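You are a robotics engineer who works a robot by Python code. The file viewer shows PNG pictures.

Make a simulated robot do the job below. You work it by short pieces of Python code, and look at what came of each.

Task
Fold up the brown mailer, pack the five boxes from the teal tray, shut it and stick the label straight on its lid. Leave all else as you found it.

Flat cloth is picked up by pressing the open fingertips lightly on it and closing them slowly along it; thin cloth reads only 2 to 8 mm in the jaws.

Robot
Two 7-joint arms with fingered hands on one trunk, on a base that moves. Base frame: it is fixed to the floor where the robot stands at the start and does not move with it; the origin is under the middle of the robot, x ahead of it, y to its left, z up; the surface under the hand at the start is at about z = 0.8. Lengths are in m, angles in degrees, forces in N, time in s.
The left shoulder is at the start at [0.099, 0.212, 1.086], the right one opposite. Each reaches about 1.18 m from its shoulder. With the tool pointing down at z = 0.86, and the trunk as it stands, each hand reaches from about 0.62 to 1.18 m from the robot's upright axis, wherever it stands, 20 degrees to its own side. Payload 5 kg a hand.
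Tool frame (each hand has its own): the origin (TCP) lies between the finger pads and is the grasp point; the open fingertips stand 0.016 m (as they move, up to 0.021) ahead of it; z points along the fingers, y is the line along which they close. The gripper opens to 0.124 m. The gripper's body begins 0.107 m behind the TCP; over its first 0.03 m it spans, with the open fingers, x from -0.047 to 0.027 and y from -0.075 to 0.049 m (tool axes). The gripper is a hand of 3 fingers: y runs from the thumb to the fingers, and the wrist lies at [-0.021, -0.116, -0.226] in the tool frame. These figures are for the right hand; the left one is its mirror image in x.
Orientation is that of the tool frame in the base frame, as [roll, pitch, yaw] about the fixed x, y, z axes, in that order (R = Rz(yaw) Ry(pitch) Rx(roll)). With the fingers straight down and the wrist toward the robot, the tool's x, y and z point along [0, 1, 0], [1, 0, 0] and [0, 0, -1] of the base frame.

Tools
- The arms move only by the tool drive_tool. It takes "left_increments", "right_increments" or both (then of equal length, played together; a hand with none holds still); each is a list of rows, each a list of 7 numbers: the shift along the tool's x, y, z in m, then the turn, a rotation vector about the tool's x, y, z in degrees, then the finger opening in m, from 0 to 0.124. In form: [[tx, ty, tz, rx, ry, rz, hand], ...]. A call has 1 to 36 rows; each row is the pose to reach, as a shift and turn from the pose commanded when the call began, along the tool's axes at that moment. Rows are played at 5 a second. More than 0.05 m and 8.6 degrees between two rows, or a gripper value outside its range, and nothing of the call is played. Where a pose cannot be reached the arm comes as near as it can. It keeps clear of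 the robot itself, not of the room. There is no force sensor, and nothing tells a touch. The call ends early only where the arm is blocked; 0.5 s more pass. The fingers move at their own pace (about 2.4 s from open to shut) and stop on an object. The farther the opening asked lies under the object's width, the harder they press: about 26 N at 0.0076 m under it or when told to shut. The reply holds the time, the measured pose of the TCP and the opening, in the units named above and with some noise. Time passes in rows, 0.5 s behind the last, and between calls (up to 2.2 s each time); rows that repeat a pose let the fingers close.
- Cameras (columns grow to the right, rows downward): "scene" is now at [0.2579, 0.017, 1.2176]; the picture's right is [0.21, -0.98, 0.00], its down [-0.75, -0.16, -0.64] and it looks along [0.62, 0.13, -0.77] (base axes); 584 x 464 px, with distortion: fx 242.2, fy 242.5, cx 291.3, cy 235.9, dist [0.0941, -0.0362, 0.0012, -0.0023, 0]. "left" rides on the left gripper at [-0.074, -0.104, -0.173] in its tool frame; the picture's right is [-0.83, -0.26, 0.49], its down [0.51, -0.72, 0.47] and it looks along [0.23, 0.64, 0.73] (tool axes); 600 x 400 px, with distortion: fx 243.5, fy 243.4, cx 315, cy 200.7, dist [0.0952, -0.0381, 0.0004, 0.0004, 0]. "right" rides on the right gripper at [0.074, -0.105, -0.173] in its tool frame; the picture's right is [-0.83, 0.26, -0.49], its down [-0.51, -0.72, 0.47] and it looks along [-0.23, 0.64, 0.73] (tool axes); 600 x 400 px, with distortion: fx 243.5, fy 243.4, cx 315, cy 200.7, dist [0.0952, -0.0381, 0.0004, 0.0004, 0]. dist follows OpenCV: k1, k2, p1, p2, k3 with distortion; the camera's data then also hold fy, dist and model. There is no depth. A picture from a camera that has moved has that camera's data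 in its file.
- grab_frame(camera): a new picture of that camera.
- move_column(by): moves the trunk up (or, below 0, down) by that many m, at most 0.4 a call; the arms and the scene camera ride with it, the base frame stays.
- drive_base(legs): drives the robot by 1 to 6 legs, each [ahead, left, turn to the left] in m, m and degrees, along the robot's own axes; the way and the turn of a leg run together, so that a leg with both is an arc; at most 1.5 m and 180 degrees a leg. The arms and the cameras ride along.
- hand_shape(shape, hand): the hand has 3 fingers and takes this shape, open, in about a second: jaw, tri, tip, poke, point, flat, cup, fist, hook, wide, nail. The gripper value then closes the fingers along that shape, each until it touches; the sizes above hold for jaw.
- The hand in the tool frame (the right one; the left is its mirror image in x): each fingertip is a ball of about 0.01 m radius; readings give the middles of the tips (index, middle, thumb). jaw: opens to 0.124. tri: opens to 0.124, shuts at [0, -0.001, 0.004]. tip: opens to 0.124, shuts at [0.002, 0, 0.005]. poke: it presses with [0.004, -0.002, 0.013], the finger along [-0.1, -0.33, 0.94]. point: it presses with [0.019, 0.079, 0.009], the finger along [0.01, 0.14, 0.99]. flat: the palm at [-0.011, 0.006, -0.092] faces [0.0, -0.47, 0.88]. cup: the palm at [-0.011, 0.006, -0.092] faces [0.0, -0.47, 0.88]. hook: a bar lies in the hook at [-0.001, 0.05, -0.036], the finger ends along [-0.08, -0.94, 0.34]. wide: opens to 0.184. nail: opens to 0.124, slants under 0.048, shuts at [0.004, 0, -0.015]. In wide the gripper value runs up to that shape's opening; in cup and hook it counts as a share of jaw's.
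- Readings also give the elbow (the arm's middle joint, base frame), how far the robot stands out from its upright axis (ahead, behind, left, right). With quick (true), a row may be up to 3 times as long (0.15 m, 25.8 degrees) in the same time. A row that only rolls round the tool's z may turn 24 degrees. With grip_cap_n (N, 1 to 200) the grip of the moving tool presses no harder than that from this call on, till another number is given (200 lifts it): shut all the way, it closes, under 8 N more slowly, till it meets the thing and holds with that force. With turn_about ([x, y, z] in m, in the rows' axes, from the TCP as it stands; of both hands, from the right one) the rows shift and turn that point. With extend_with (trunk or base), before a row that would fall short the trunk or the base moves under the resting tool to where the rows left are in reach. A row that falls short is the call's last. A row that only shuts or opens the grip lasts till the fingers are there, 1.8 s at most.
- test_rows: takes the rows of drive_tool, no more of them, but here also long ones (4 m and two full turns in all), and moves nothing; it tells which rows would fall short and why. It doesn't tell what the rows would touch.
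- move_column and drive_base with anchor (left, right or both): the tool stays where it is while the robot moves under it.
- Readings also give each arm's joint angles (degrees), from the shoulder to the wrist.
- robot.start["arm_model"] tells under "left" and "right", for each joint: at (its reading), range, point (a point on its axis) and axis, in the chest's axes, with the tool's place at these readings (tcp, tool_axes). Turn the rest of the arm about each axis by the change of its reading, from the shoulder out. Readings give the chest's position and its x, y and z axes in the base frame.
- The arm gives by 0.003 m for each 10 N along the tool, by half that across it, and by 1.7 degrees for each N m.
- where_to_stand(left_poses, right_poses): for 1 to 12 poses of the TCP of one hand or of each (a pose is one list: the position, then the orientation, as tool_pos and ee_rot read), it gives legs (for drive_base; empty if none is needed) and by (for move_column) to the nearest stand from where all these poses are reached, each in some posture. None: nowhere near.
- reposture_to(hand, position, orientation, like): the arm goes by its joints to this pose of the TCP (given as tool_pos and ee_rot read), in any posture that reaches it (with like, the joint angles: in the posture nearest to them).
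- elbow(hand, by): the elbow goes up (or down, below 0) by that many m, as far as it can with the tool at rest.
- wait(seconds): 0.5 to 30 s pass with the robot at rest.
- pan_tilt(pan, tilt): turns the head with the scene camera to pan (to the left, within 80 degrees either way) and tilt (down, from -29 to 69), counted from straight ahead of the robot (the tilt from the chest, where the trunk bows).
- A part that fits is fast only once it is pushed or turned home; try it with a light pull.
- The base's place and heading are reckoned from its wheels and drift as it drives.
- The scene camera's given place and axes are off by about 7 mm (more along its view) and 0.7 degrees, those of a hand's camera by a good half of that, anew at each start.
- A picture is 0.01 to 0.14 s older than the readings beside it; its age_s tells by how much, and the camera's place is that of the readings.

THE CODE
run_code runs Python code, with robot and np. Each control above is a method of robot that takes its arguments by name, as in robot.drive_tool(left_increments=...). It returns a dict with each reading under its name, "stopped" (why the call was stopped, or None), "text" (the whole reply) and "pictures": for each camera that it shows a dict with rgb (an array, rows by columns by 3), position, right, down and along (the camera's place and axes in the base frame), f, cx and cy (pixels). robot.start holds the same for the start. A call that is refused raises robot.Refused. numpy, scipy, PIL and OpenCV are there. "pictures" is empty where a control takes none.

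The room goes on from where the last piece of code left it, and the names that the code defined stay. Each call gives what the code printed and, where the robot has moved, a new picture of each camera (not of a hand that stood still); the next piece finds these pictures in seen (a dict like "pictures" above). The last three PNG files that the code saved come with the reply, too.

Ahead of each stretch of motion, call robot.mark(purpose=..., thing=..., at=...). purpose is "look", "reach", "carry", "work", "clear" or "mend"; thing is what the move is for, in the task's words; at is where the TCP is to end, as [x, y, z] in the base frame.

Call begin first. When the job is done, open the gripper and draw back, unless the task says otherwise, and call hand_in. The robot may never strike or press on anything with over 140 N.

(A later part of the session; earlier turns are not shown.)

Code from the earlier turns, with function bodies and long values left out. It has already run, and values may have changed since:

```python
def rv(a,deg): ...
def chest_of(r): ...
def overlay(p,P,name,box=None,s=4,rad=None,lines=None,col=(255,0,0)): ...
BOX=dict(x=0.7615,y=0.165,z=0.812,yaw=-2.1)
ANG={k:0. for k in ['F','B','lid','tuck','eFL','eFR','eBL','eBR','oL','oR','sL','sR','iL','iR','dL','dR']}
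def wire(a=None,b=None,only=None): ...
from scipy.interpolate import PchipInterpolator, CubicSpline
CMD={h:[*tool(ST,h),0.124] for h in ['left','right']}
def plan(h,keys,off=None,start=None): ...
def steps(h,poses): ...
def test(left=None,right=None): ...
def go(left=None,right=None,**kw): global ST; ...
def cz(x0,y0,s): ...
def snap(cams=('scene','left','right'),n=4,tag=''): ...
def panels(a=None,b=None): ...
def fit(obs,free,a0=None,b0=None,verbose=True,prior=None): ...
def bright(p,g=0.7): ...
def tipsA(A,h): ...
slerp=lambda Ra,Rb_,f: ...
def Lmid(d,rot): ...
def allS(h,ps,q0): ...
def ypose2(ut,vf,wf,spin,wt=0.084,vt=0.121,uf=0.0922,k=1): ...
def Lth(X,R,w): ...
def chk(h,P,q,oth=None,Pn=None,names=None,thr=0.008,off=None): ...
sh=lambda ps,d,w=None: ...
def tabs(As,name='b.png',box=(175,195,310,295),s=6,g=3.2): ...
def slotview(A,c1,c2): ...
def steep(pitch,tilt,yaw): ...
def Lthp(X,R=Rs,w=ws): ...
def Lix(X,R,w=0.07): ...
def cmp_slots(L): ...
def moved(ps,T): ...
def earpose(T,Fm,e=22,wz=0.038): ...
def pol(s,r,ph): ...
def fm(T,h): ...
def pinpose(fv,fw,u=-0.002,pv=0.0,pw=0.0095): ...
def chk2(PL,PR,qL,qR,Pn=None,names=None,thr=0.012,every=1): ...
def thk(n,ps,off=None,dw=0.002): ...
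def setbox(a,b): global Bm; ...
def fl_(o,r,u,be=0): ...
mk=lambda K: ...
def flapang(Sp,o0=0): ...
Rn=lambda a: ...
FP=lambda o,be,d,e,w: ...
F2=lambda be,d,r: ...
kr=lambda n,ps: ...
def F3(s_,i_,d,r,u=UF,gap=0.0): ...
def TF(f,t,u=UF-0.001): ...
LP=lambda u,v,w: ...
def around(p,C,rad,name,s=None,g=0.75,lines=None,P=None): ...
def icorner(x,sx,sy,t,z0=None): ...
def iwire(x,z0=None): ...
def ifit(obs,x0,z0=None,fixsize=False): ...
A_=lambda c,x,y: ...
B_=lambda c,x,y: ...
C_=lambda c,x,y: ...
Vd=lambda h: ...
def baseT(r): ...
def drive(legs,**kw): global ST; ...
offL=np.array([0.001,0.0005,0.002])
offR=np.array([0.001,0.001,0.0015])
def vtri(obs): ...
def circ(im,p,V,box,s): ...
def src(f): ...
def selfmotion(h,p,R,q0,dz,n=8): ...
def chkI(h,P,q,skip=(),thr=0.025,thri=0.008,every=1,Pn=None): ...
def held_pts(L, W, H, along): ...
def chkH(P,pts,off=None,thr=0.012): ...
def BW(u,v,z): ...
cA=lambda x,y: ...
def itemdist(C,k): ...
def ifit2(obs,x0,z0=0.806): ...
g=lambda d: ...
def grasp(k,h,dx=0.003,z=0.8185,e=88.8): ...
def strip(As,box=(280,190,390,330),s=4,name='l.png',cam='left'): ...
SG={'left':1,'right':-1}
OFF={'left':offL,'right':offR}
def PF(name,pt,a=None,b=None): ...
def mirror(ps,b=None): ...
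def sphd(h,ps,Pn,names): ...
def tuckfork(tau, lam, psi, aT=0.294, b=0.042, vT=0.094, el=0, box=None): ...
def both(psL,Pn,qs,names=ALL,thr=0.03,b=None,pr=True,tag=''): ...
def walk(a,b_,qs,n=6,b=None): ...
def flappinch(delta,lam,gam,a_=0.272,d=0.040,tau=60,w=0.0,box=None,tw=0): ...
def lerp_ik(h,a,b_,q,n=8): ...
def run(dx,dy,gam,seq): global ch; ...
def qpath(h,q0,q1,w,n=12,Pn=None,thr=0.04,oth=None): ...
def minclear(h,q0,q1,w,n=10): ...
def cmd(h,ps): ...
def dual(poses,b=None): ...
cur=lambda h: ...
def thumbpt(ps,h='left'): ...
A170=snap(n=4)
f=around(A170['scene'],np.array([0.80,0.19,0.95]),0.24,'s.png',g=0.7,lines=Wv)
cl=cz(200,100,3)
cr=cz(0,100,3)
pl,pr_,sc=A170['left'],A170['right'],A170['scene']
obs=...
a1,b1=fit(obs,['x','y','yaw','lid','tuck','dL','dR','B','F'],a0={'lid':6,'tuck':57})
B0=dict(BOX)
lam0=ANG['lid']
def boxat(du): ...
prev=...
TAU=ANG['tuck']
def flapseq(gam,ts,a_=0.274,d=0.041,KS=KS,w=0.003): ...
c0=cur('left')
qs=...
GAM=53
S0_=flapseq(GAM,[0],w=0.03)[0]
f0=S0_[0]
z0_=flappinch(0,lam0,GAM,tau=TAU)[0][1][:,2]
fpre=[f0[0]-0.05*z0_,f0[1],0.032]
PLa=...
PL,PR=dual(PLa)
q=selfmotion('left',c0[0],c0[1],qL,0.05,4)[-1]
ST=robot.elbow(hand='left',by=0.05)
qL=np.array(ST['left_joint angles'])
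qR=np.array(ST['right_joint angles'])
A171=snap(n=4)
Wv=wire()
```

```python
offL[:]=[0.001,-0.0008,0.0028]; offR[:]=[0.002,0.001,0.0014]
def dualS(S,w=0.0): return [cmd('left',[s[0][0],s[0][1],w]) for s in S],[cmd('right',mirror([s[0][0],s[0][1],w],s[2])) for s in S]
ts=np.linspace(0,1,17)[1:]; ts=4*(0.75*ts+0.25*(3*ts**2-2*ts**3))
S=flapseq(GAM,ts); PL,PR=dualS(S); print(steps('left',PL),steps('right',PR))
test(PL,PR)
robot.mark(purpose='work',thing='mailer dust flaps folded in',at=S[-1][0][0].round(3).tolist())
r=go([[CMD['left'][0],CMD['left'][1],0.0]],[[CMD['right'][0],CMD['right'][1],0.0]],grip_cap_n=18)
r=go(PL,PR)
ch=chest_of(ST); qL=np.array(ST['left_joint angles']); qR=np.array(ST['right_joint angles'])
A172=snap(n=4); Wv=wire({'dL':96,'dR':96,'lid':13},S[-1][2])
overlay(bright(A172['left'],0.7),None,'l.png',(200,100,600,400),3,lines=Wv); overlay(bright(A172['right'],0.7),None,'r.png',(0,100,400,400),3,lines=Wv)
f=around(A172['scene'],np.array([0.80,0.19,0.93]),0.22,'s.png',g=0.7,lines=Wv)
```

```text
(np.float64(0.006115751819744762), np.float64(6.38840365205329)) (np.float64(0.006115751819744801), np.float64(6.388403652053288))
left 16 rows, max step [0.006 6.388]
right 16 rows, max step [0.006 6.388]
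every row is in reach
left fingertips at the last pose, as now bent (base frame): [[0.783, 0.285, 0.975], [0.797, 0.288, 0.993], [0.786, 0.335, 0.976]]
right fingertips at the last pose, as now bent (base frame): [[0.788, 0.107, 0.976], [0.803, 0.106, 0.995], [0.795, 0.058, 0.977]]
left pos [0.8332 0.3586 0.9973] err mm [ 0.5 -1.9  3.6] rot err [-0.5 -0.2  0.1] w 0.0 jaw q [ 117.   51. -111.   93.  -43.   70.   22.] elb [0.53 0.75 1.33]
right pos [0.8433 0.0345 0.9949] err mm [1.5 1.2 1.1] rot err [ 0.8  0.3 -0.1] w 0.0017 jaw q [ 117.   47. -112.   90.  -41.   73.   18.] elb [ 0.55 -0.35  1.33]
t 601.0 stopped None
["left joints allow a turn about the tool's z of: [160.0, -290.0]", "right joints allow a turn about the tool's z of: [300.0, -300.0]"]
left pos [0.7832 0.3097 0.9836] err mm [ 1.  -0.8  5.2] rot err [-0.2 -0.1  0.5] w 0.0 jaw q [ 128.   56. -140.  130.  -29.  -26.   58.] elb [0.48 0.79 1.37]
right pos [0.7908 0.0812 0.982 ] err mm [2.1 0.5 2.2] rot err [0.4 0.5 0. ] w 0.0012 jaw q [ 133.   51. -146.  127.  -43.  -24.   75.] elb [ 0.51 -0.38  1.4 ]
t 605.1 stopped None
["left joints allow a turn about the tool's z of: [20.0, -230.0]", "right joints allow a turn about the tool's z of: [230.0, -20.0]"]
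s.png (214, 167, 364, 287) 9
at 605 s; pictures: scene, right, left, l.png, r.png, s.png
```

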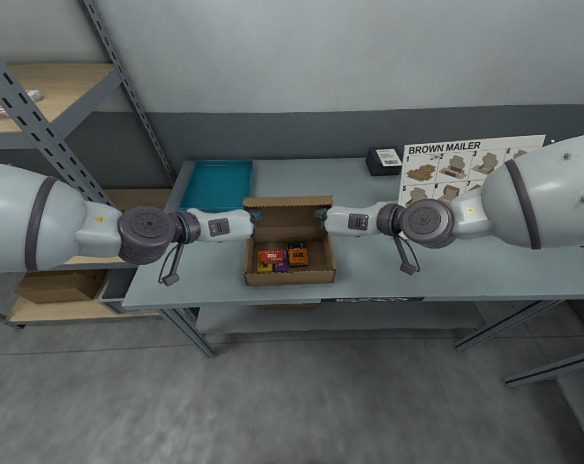

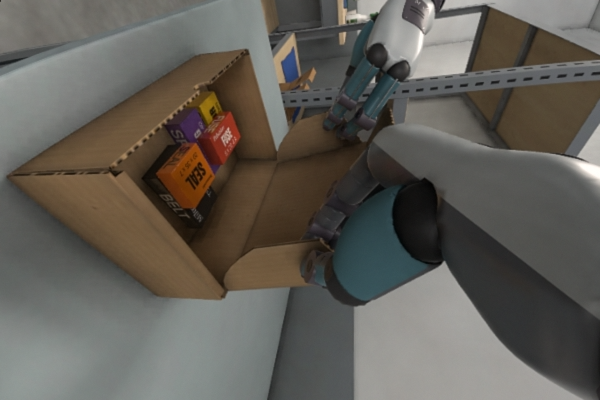

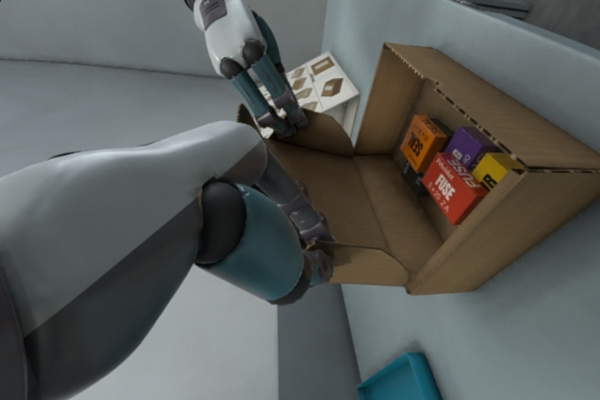

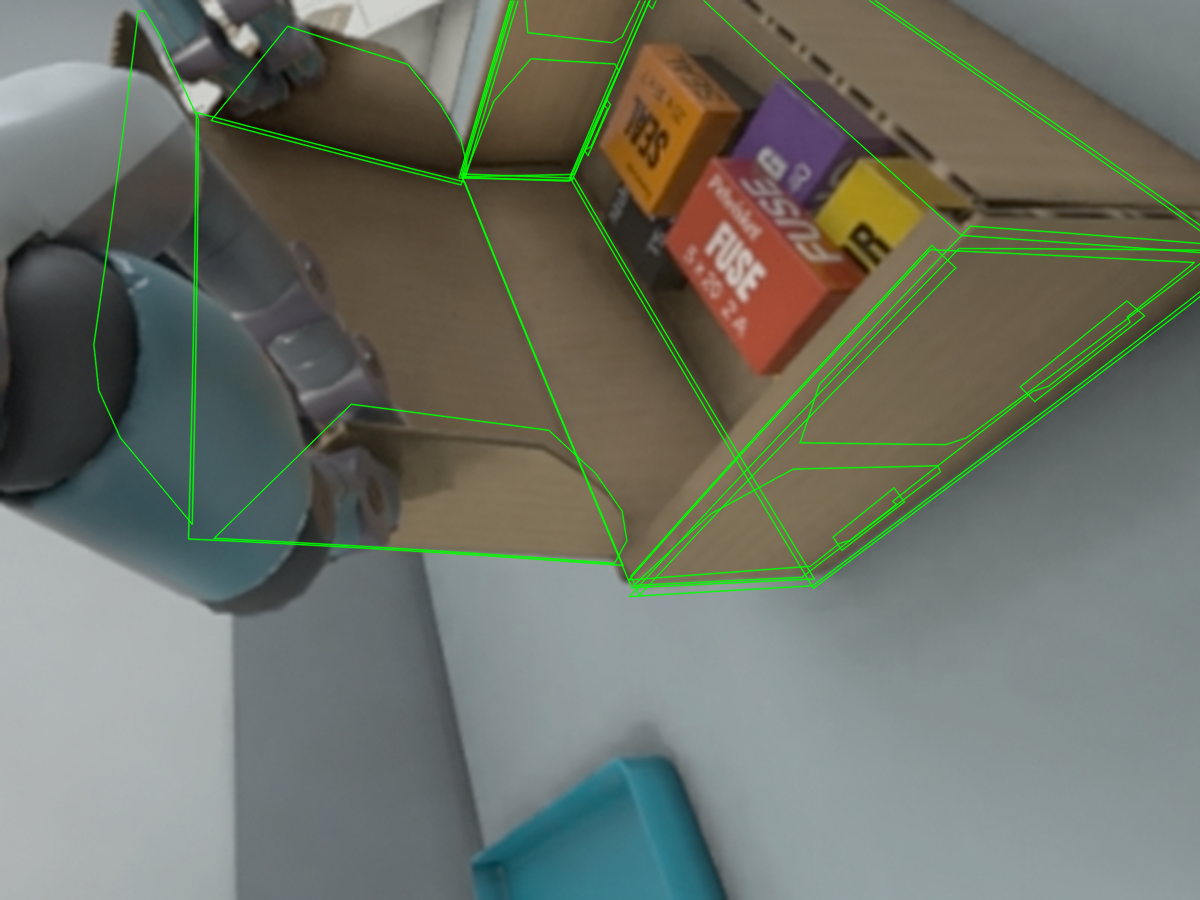

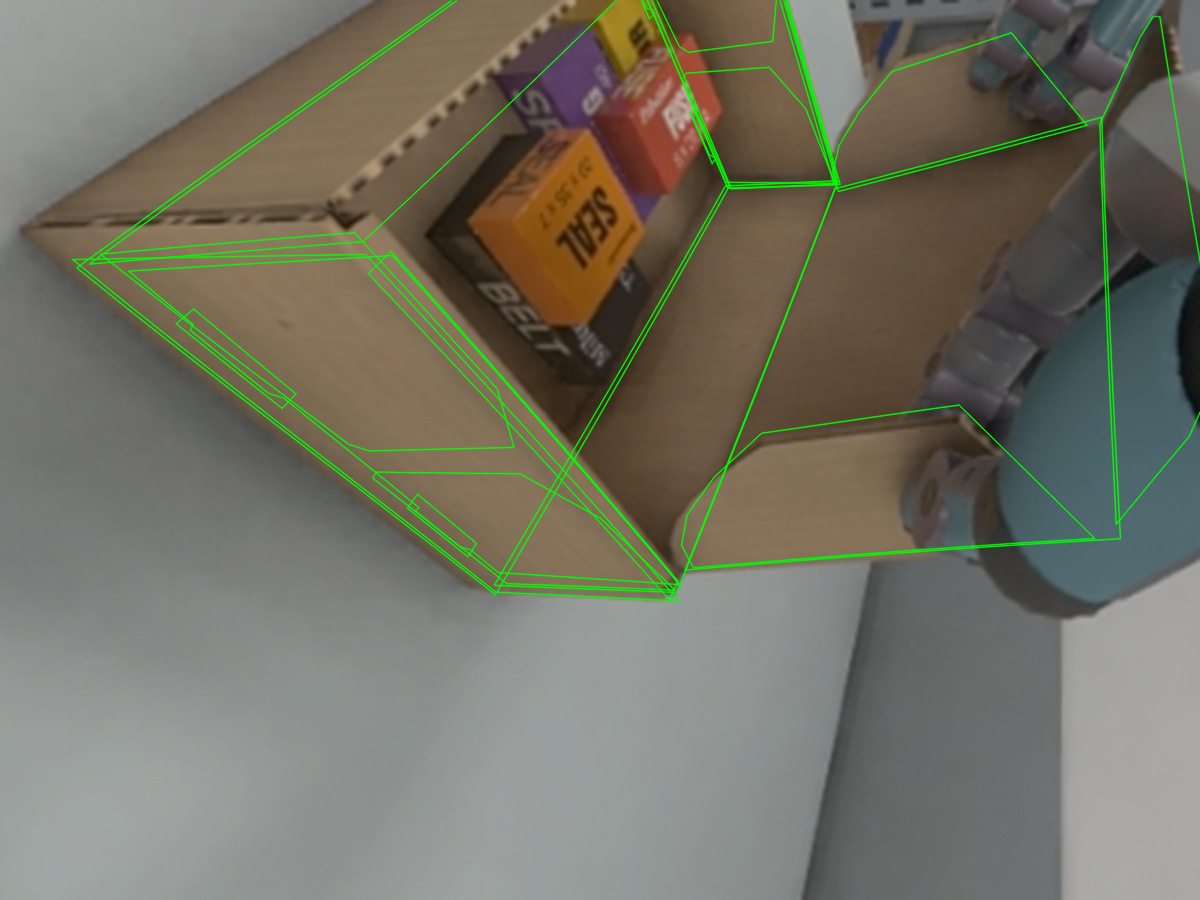

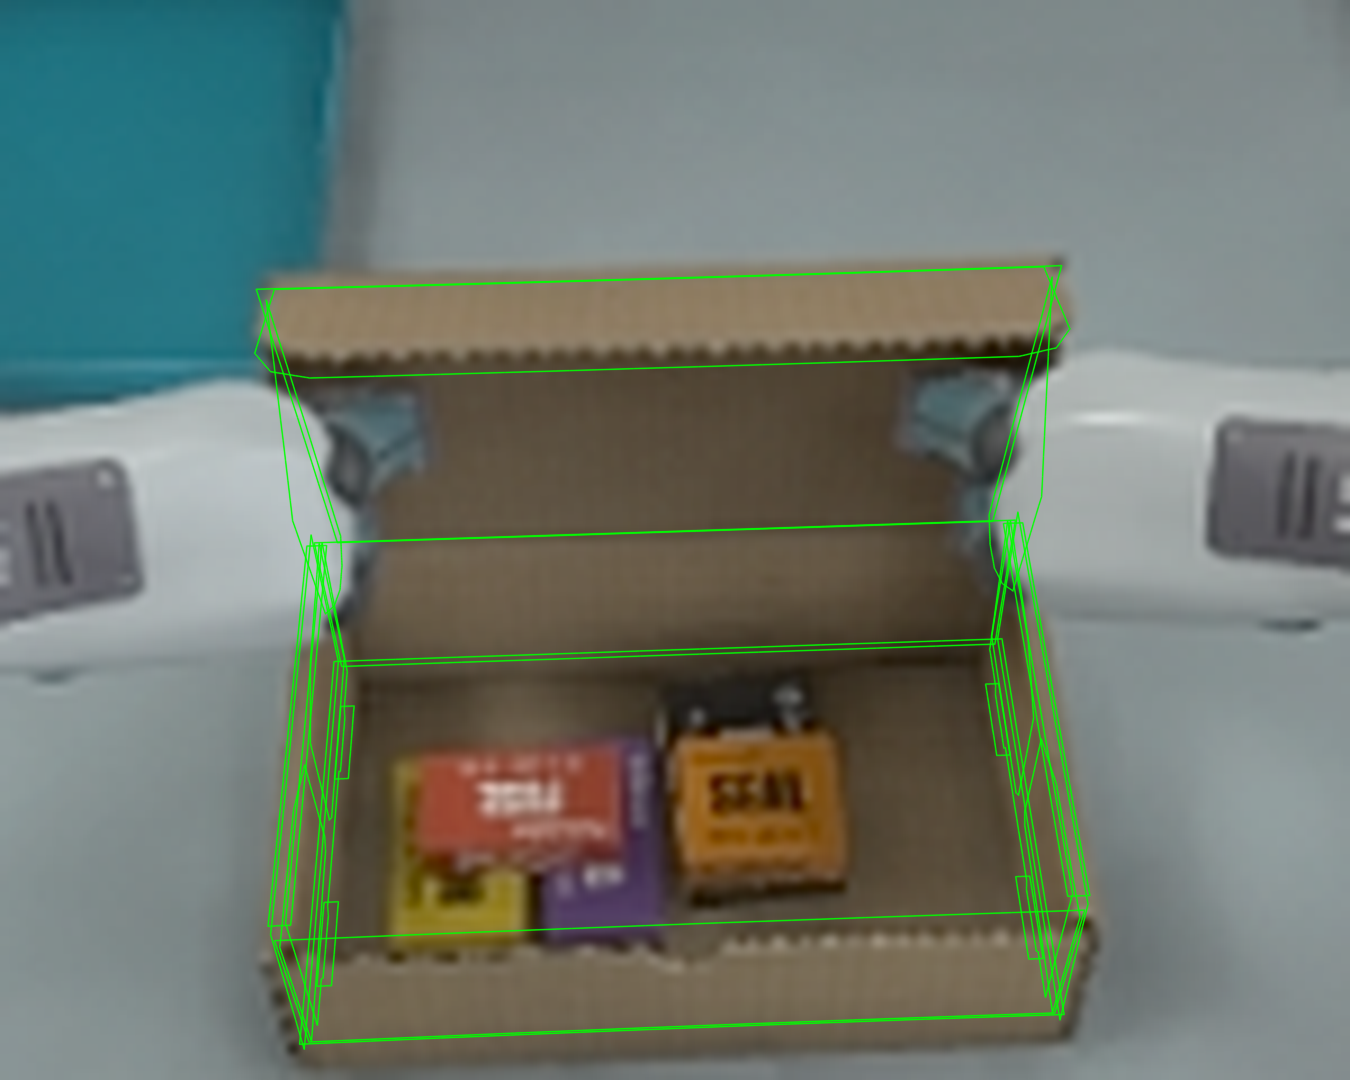

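```python
pl,pr_,sc=A172['left'],A172['right'],A172['scene']
obs=[(pl,'dL',(.286,.181,-.0014),cl(345,423)),(pl,'dL',(.223,.181,-.0014),cl(552,447)),(pl,'dL',((.2,.118,-.0027),(.3,.118,-.0027)),cl(450,549)),(pl,'dL',((.2,.118,-.0027),(.3,.118,-.0027)),cl(590,558)),(pl,'lid',(.155,-.118),cl(462,167)),(pl,'dR',(.223,-.181),cl(405,52)),(pl,'F',(-.155,.1262,-.0014),cl(977,207)),(pl,'lid',(.315,-.118),cl(186,116)),
     (pr_,'dR',(.286,-.181,-.0014),cr(963,418)),(pr_,'dR',(.223,-.181,-.0014),cr(758,445)),(pr_,'dR',((.2,-.118,-.0027),(.3,-.118,-.0027)),cr(860,561)),(pr_,'dR',((.2,-.118,-.0027),(.3,-.118,-.0027)),cr(720,570)),(pr_,'lid',(.155,.118),cr(833,181)),(pr_,'dL',(.223,.181),cr(893,65)),(pr_,'F',(-.155,-.1262,-.0014),cr(332,208)),(pr_,'floor',(-.083,-.1295,-.0027),cr(20,229)),
     (sc,'F',(-.155,.1262),f(266,962)),(sc,'F',(-.155,-.1262),f(1094,935)),(sc,'F',(-.0818,.1262,-.0027),f(300,1066)),(sc,'F',(-.0818,-.1262,-.0027),f(1070,1036)),
     (sc,'tuck',((.381,-.09),(.381,.09)),f(400,360)),(sc,'tuck',((.381,-.09),(.381,.09)),f(900,349)),(sc,'lid',((.315,-.09,-.002),(.315,.09,-.002)),f(400,272)),(sc,'lid',((.315,-.09,-.002),(.315,.09,-.002)),f(900,261))]
a1,b1=fit(obs,['x','y','yaw','lid','tuck','dL','dR','B','F','pitch'],a0={'lid':11,'dL':91,'dR':91},b0={**BOX,'x':0.772})
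Pn=panels(a1,b1)
for h,nm in (('left','dL'),('right','dR')):
    t=tipsA(A172,h); M=Pn[nm][0]; print(h,((t-M[:3,3])@M[:3,:3]).round(4).tolist())
print(S[-1][2],PF('lid',(.315,0,0),a1,b1),PF('lid',(.155,0,0),a1,b1),PF('lid',(.315,0,0),{'lid':13},S[-1][2]),PF('lid',(.155,0,0),{'lid':13},S[-1][2]))
```

```text
{'x': (np.float64(0.7713), np.float64(0.8)), 'y': (np.float64(0.1938), np.float64(0.4)), 'yaw': (np.float64(1.3188), np.float64(0.2)), 'lid': (np.float64(14.0), np.float64(1.1)), 'tuck': (np.float64(55.4), np.float64(1.8)), 'dL': (np.float64(90.5), np.float64(0.9)), 'dR': (np.float64(93.1), np.float64(0.9)), 'B': (np.float64(88.6), np.float64(1.0)), 'F': (np.float64(87.2), np.float64(0.8)), 'pitch': (np.float64(0.7528), np.float64(0.4))}
res [0.5 1.  0.8 0.1 2.4 0.5 0.6 3.6 0.6 1.  0.4 0.2 1.9 1.1 0.5 1.  1.4 0.8 0.8 1.3 0.  0.  0.1 0.1]
left [[0.2696, 0.1688, 0.006], [0.2858, 0.1498, 0.0071], [0.2757, 0.1627, -0.0114]]
right [[0.2677, -0.1665, 0.008], [0.2814, -0.1477, 0.0082], [0.2705, -0.16, -0.0111]]
{'x': np.float64(0.7797411551339867), 'y': np.float64(0.19543964111289028), 'z': 0.8027, 'yaw': 1.8822156872272766} [0.8216 0.195  1.0297] [0.8544 0.1957 0.8731] [0.82   0.1968 1.0294] [0.8588 0.198  0.8741]
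at 605 s; pictures: none, as the robot has not moved
```

```python
H0=PF('lid',(.155,0,-.0014),a1,b1); yw=np.radians(b1['yaw']); eu=np.array([np.cos(yw),np.sin(yw),0]); ev=np.array([-np.sin(yw),np.cos(yw),0])
def lead(h,phi,du,inw,tw,base):
    p,R,w=base; Rr=rv(-ev,phi+1e-9); p=p+OFF[h]-SG[h]*inw*ev; R=R@rv([1,0,0],tw+1e-9)
    return [Rr@(p-H0)+H0+du*eu-OFF[h],Rr@R,w]
bL,bR=list(CMD['left']),list(CMD['right'])
phis=[1,3,7,11.5,16.5,21.5,26.5,31,35,38]; PL=[];PR=[];Pns=[]
for i,ph in enumerate(phis):
    k=min(1,(i+1)/3); du=0.032*ph/38
    PL.append(lead('left',ph,du,0.004*k,3*k,bL)); PR.append(lead('right',ph,du,0.0025*k,3*k,bR))
    Pns.append(panels({**a1,'lid':a1['lid']+ph,'dL':96,'dR':96},{**b1,'x':b1['x']+du}))
print(steps('left',PL),steps('right',PR)); chk2(PL,PR,qL,qR,Pn=Pns,thr=0.03,every=3,names=['tuck','lid','F','sL','sR']); test(PL,PR)
```

```text
(np.float64(0.009590787314082085), np.float64(5.000000000000004)) (np.float64(0.009432100407940985), np.float64(5.000000000000003))
0 L [ 128   55 -140  130  -29  -27   57] 0.0 {'mi-tuck': 8, 'mi-lid': 19, 'pa-tuck': 27} R [ 131   52 -144  128  -38  -25   67] 0.0 {'mi-tuck': 7, 'mi-lid': 17, 'th-lid': 30, 'pa-tuck': 25}
3 L [ 120   55 -139  131  -39  -40   54] 0.0 {'mi-tuck': 8, 'mi-lid': 19, 'pa-tuck': 26} R [ 124   52 -143  130  -44  -38   61] 0.0 {'mi-tuck': 7, 'mi-lid': 17, 'th-lid': 30, 'pa-tuck': 24}
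6 L [ 108   54 -138  128  -59  -54   53] 0.0 {'mi-tuck': 8, 'mi-lid': 19, 'pa-tuck': 26} R [ 112   51 -142  127  -61  -52   57] 0.0 {'mi-tuck': 7, 'mi-lid': 17, 'th-lid': 30, 'pa-tuck': 24}
9 L [ 100   50 -138  122  -71  -64   52] 0.0 {'in-F': 22, 'in-sL': 28, 'mi-tuck': 8, 'mi-lid': 19, 'th-F': 24, 'th-sL': 22, 'pa-tuck': 26} R [ 104   48 -142  121  -73  -63   55] 0.0 {'in-F': 23, 'mi-tuck': 7, 'mi-lid': 17, 'th-lid': 30, 'th-F': 25, 'th-sR': 23, 'pa-tuck': 24}
left 10 rows, max step [0.01 5.  ]
right 10 rows, max step [0.009 5.   ]
every row is in reach
left fingertips at the last pose, as now bent (base frame): [[0.769, 0.3, 0.907], [0.769, 0.299, 0.931], [0.768, 0.317, 0.914]]
right fingertips at the last pose, as now bent (base frame): [[0.774, 0.092, 0.91], [0.775, 0.091, 0.933], [0.775, 0.073, 0.917]]
at 605 s; pictures: scene
```

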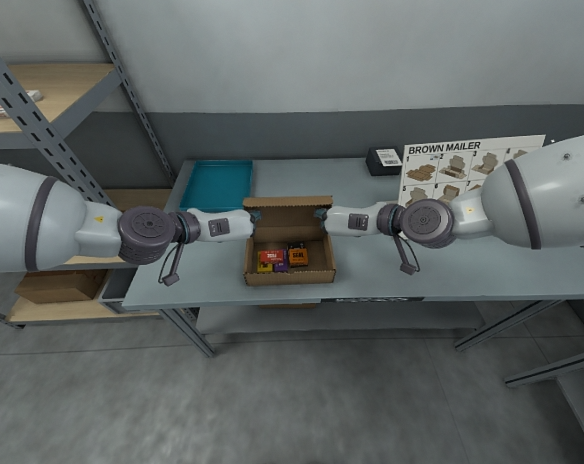

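```python
phis=[1,3,7,11.5,16.5,22,27.5,32.5,37,40.5,43]; PL=[];PR=[];Pns=[]
for i,ph in enumerate(phis):
    k=min(1,(i+1)/3); du=0.034*ph/43
    PL.append(lead('left',ph,du,0.004*k,3*k,bL)); PR.append(lead('right',ph,du,0.0025*k,3*k,bR))
    a2={**a1,'lid':a1['lid']+ph,'dL':96,'dR':96}; b2={**b1,'x':b1['x']+du,'pitch':0}; Pns.append(panels(a2,b2))
chk2(PL,PR,qL,qR,Pn=Pns,thr=0.03,every=20,names=['F','sL','sR'])
robot.mark(purpose='work',thing='mailer lid lowered, dust flaps inside',at=(PL[-1][0]+offL).round(3).tolist())
r=go(PL,PR)
ch=chest_of(ST); qL=np.array(ST['left_joint angles']); qR=np.array(ST['right_joint angles'])
A173=snap(n=4); Wv=wire(a2,b2)
overlay(bright(A173['left'],0.7),None,'l.png',(200,50,600,350),3,lines=Wv); overlay(bright(A173['right'],0.7),None,'r.png',(0,50,400,350),3,lines=Wv)
f=around(A173['scene'],np.array([0.80,0.19,0.9]),0.22,'s.png',g=0.7,lines=Wv)
```

```text
0 L [ 128   55 -141  130  -29  -27   57] 0.0 {} R [ 131   52 -144  128  -38  -25   67] 0.0 {}
10 L [  97   49 -138  119  -76  -68   51] 0.0 {'in-F': 8, 'in-sL': 20, 'th-F': 14, 'th-sL': 11, 'ca-table': 23} R [ 101   46 -141  118  -77  -67   54] 0.0 {'in-F': 9, 'in-sR': 23, 'th-F': 14, 'th-sR': 12, 'ca-table': 17}
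left pos [0.7637 0.3049 0.9066] err mm [ 2.2 -1.1  4.8] rot err [-0.3 -0.1  0.3] w 0.0001 jaw q [  86.   55. -123.  119.  -80.  -59.   48.] elb [0.47 0.78 1.17]
right pos [0.7708 0.0835 0.9086] err mm [3.5 0.8 3.9] rot err [0.4 0.3 0. ] w 0.0 jaw q [  87.   55. -121.  118.  -83.  -54.   52.] elb [ 0.47 -0.39  1.17]
t 608.0 stopped None
["left joints allow a turn about the tool's z of: [150.0, -160.0]", "right joints allow a turn about the tool's z of: [160.0, -150.0]"]
s.png (217, 176, 363, 292) 9
at 608 s; pictures: scene, right, left, l.png, r.png, s.png
```

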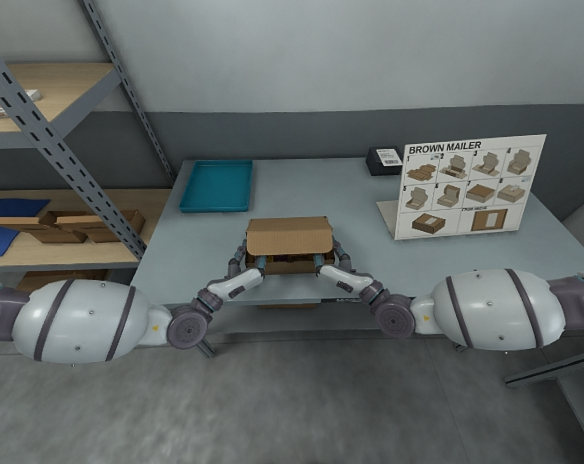

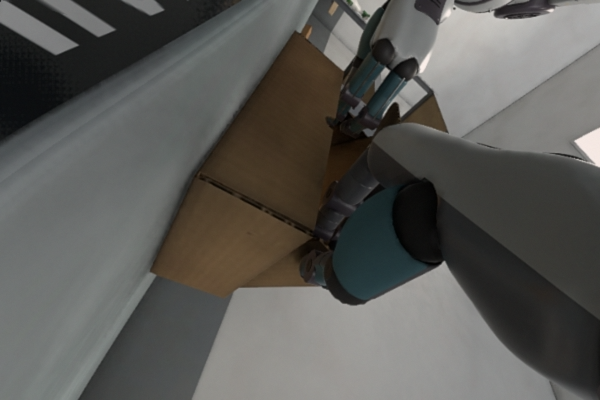

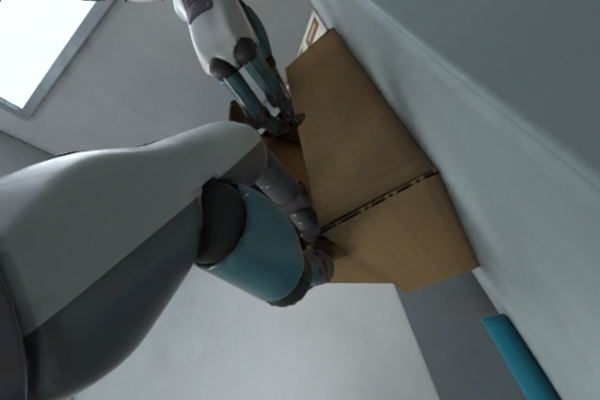

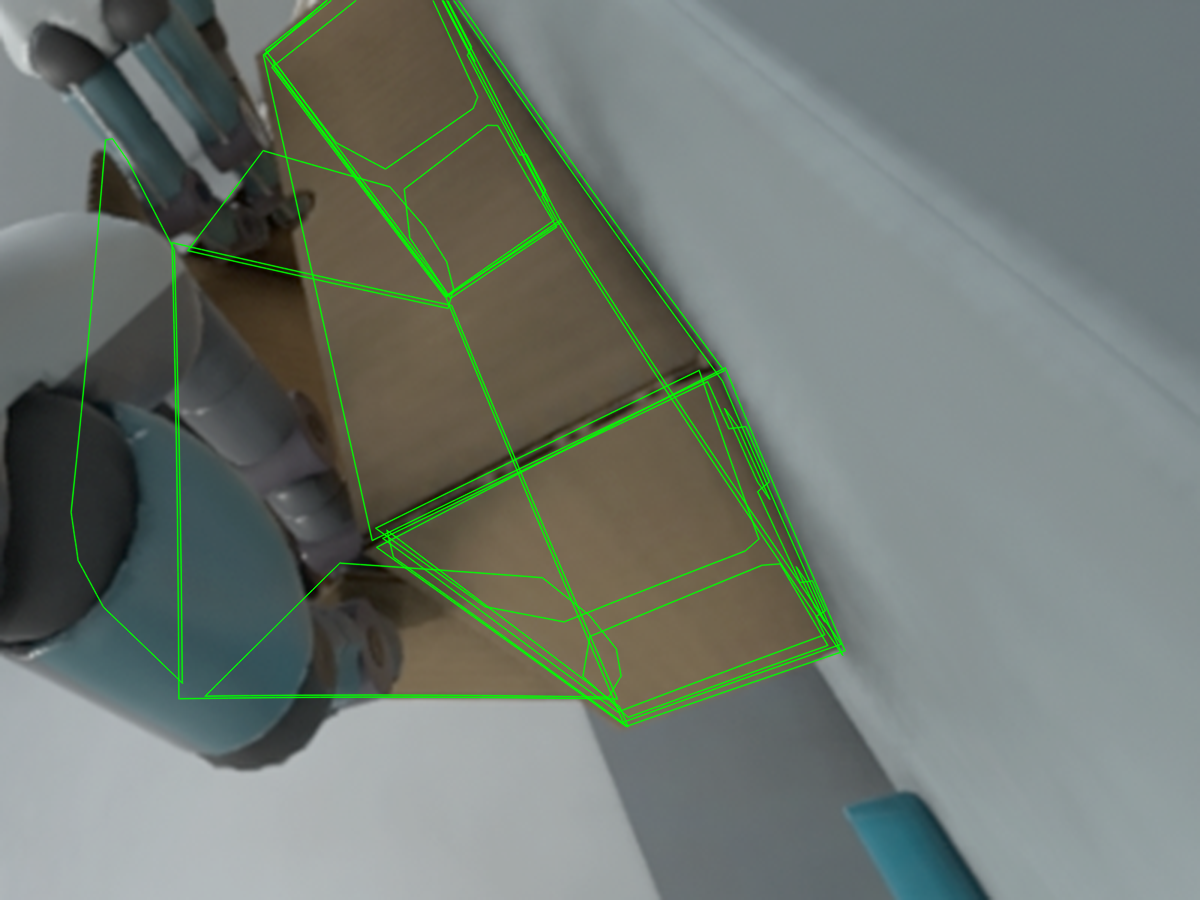

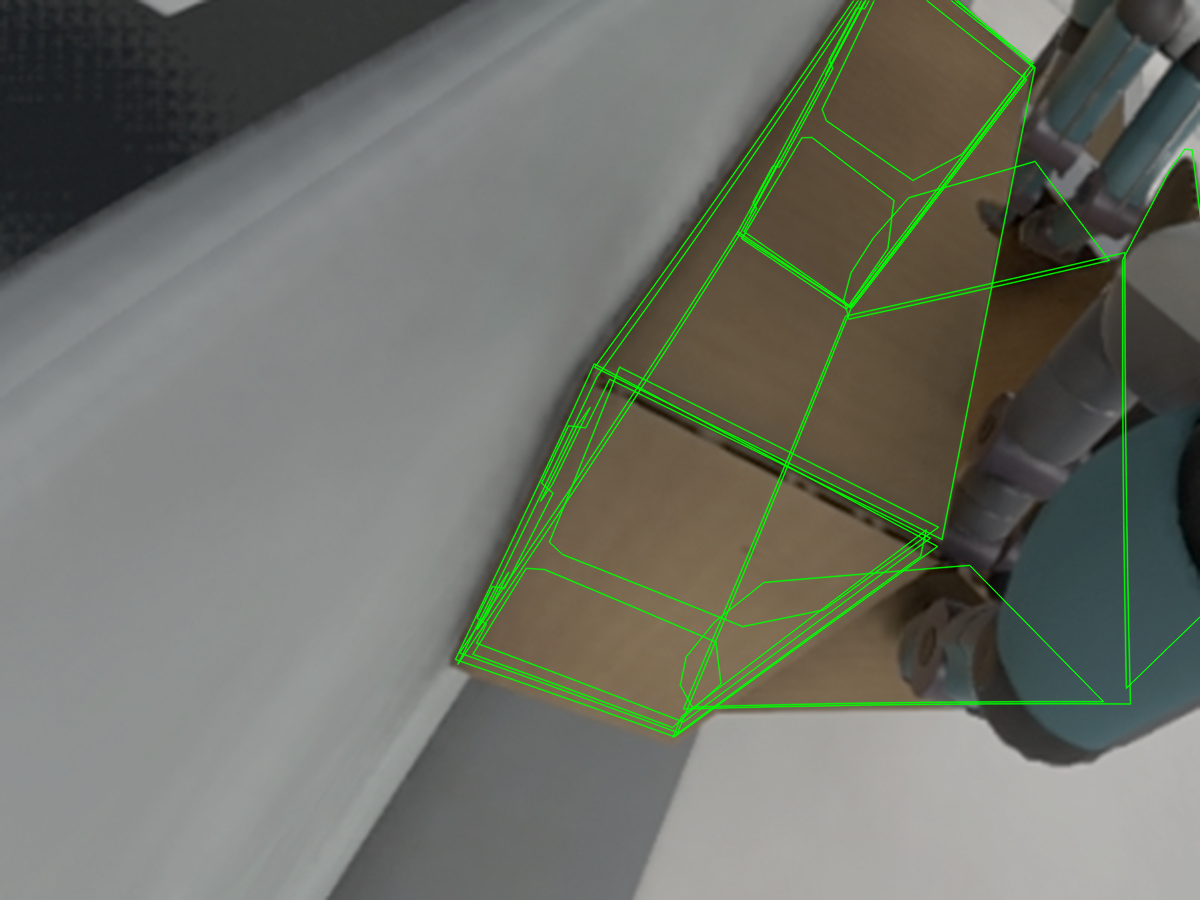

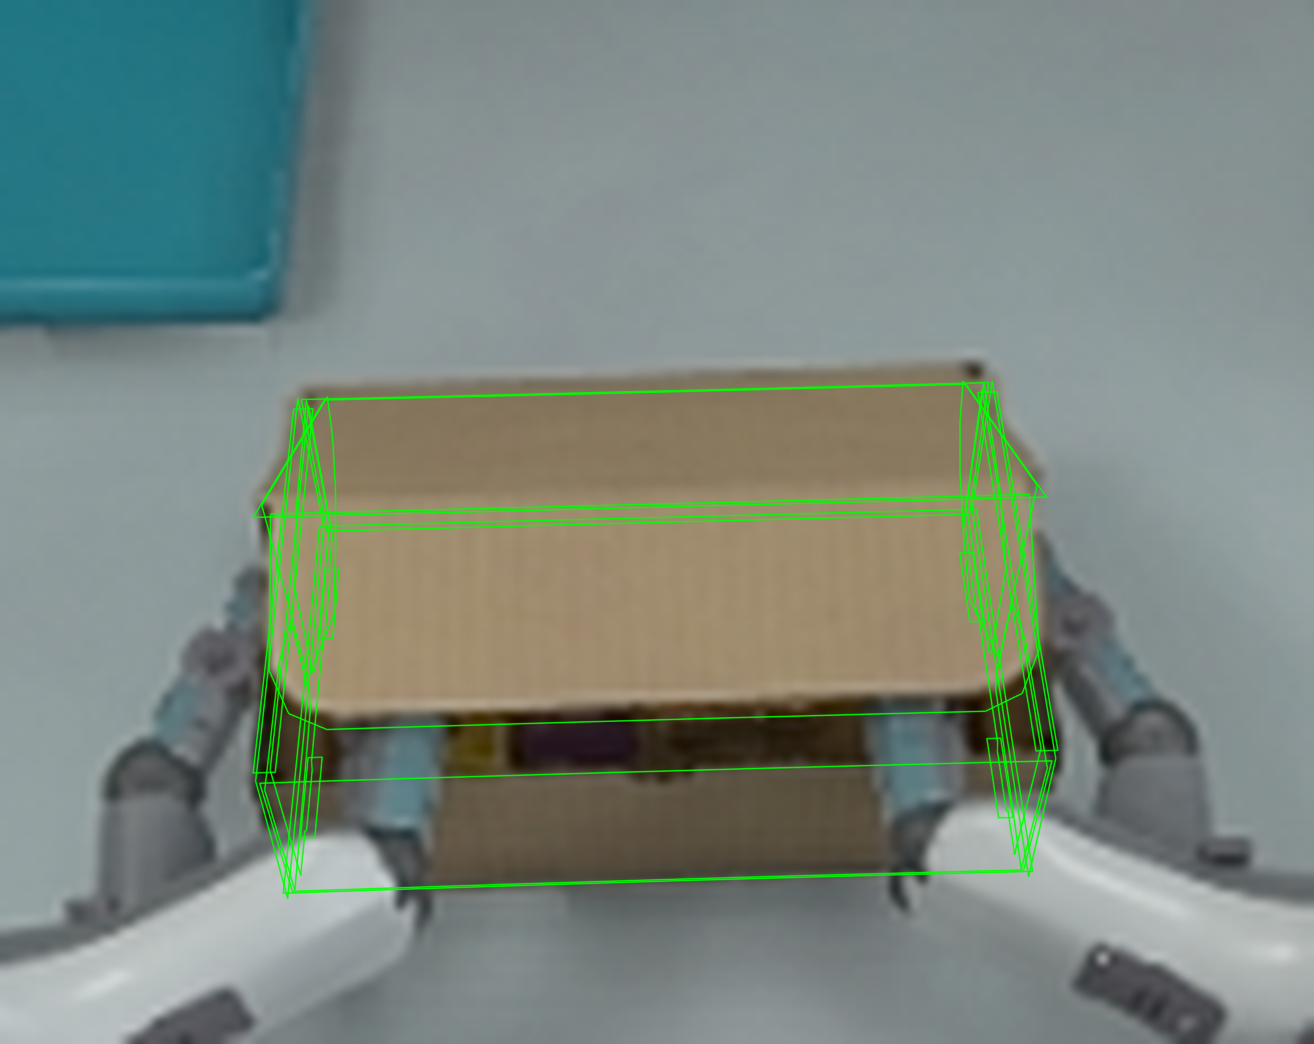

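```python
def back(h,d,up,out,w):
    p,R,_=CMD[h]; return p-d*eu+[0,0,up]+SG[h]*out*ev,R,w
print(CMD['left'][1][:,2].round(3))
KL=[(2,)+back('left',0.0,0.0,0.003,0.02),(3,)+back('left',0.035,0.001,0.004,0.022),(4,)+back('left',0.10,0.006,0.008,0.03)]
KR=[(2,)+back('right',0.0,0.0,0.003,0.02),(3,)+back('right',0.035,0.001,0.004,0.022),(4,)+back('right',0.10,0.006,0.008,0.03)]
PL=plan('left',KL); PR=plan('right',KR)
a3={**a2,'dL':89,'dR':89,'lid':55.5}
chk2(PL,PR,qL,qR,Pn=panels(a3,b2),thr=0.012,names=['F','sL','sR','tuck','lid','dL','dR']); test(PL,PR)
```

```text
[ 0.997 -0.028  0.078]
0 L [  86   55 -123  119  -80  -58   49] 0.0 {'in-F': 9, 'in-dL': 11, 'mi-tuck': 12, 'mi-dL': 8, 'th-dL': 0} R [  87   55 -122  118  -83  -54   52] 0.0 {'in-F': 10, 'mi-tuck': 11, 'mi-dR': 12, 'th-dR': -3}
1 L [  86   55 -123  119  -80  -58   49] 0.0 {'in-F': 9, 'mi-tuck': 11, 'mi-dL': 11, 'th-dL': 5} R [  87   55 -122  118  -83  -54   52] 0.0 {'in-F': 10, 'mi-tuck': 11, 'th-dR': 2}
2 L [  86   55 -123  119  -80  -59   48] 0.0 {'in-F': 10, 'mi-tuck': 11, 'mi-dL': 11, 'th-dL': 5} R [  87   56 -122  118  -84  -54   52] 0.0 {'in-F': 11, 'mi-tuck': 10, 'th-dR': 3}
3 L [  86   56 -124  121  -81  -59   47] 0.0 {'in-F': 11, 'mi-tuck': 9, 'mi-dL': 11, 'th-dL': 6} R [  86   56 -122  120  -84  -55   50] 0.0 {'mi-tuck': 8, 'th-dR': 3}
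4 L [  85   56 -124  122  -81  -60   46] 0.0 {'mi-tuck': 10, 'th-dL': 10} R [  85   57 -123  121  -84  -56   49] 0.0 {'mi-tuck': 9, 'th-dR': 6}
5 L [  84   57 -125  123  -82  -61   45] 0.0 {'mi-tuck': 10} R [  85   58 -123  122  -85  -56   48] 0.0 {'mi-tuck': 9}
6 L [  84   57 -125  125  -82  -62   44] 0.0 {'mi-tuck': 9} R [  84   58 -124  124  -85  -57   47] 0.0 {'mi-tuck': 8}
7 L [  83   58 -126  126  -83  -62   42] 0.0 {'mi-tuck': 11} R [  83   59 -125  126  -86  -58   46] 0.0 {'mi-tuck': 9}
8 L [  82   59 -127  128  -84  -63   41] 0.0 {} R [  82   60 -125  127  -87  -58   44] 0.0 {}
left 9 rows, max step [0.018 0.   ]
right 9 rows, max step [0.018 0.   ]
every row is in reach
left fingertips at the last pose, as now bent (base frame): [[0.669, 0.305, 0.902], [0.666, 0.305, 0.927], [0.666, 0.323, 0.909]]
right fingertips at the last pose, as now bent (base frame): [[0.675, 0.082, 0.905], [0.672, 0.079, 0.93], [0.674, 0.063, 0.913]]
at 608 s; pictures: scene
```

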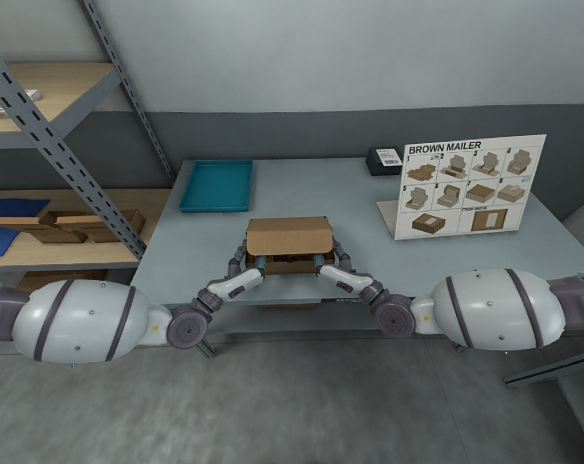

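```python
KL=[(3,)+back('left',0.0,0.0,0.004,0.021),(3,)+back('left',0.035,0.0,0.006,0.023),(4,)+back('left',0.105,0.003,0.012,0.03)]
KR=[(3,)+back('right',0.0,0.0,0.006,0.021),(3,)+back('right',0.035,0.0,0.008,0.023),(4,)+back('right',0.105,0.003,0.014,0.03)]
PL=plan('left',KL); PR=plan('right',KR)
robot.mark(purpose='clear',thing='mailer dust flaps',at=(PL[-1][0]+offL).round(3).tolist())
r=go(PL,PR,grip_cap_n=26)
ch=chest_of(ST); qL=np.array(ST['left_joint angles']); qR=np.array(ST['right_joint angles'])
A174=snap(n=4); Wv=wire(a3,b2)
overlay(bright(A174['left'],0.7),None,'l.png',(200,50,500,300),4,lines=Wv); overlay(bright(A174['right'],0.7),None,'r.png',(100,50,400,300),4,lines=Wv)
f=around(A174['scene'],np.array([0.80,0.19,0.9]),0.19,'s.png',g=0.7,lines=Wv)
```

```text
left pos [0.6573 0.3159 0.9069] err mm [1.  0.3 2.1] rot err [ 0.  -0.1  0.3] w 0.0306 jaw q [  77.   61. -122.  128.  -86.  -61.   41.] elb [0.41 0.8  1.15]
right pos [0.6644 0.0675 0.9117] err mm [1.8 1.2 4. ] rot err [ 0.5  0.3 -0.1] w 0.0304 jaw q [  82.   61. -125.  128.  -88.  -58.   45.] elb [ 0.42 -0.42  1.17]
t 610.6 stopped None
["left joints allow a turn about the tool's z of: [120.0, -160.0]", "right joints allow a turn about the tool's z of: [160.0, -120.0]"]
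s.png (227, 184, 353, 284) 11
at 611 s; pictures: scene, right, left, l.png, r.png, s.png
```

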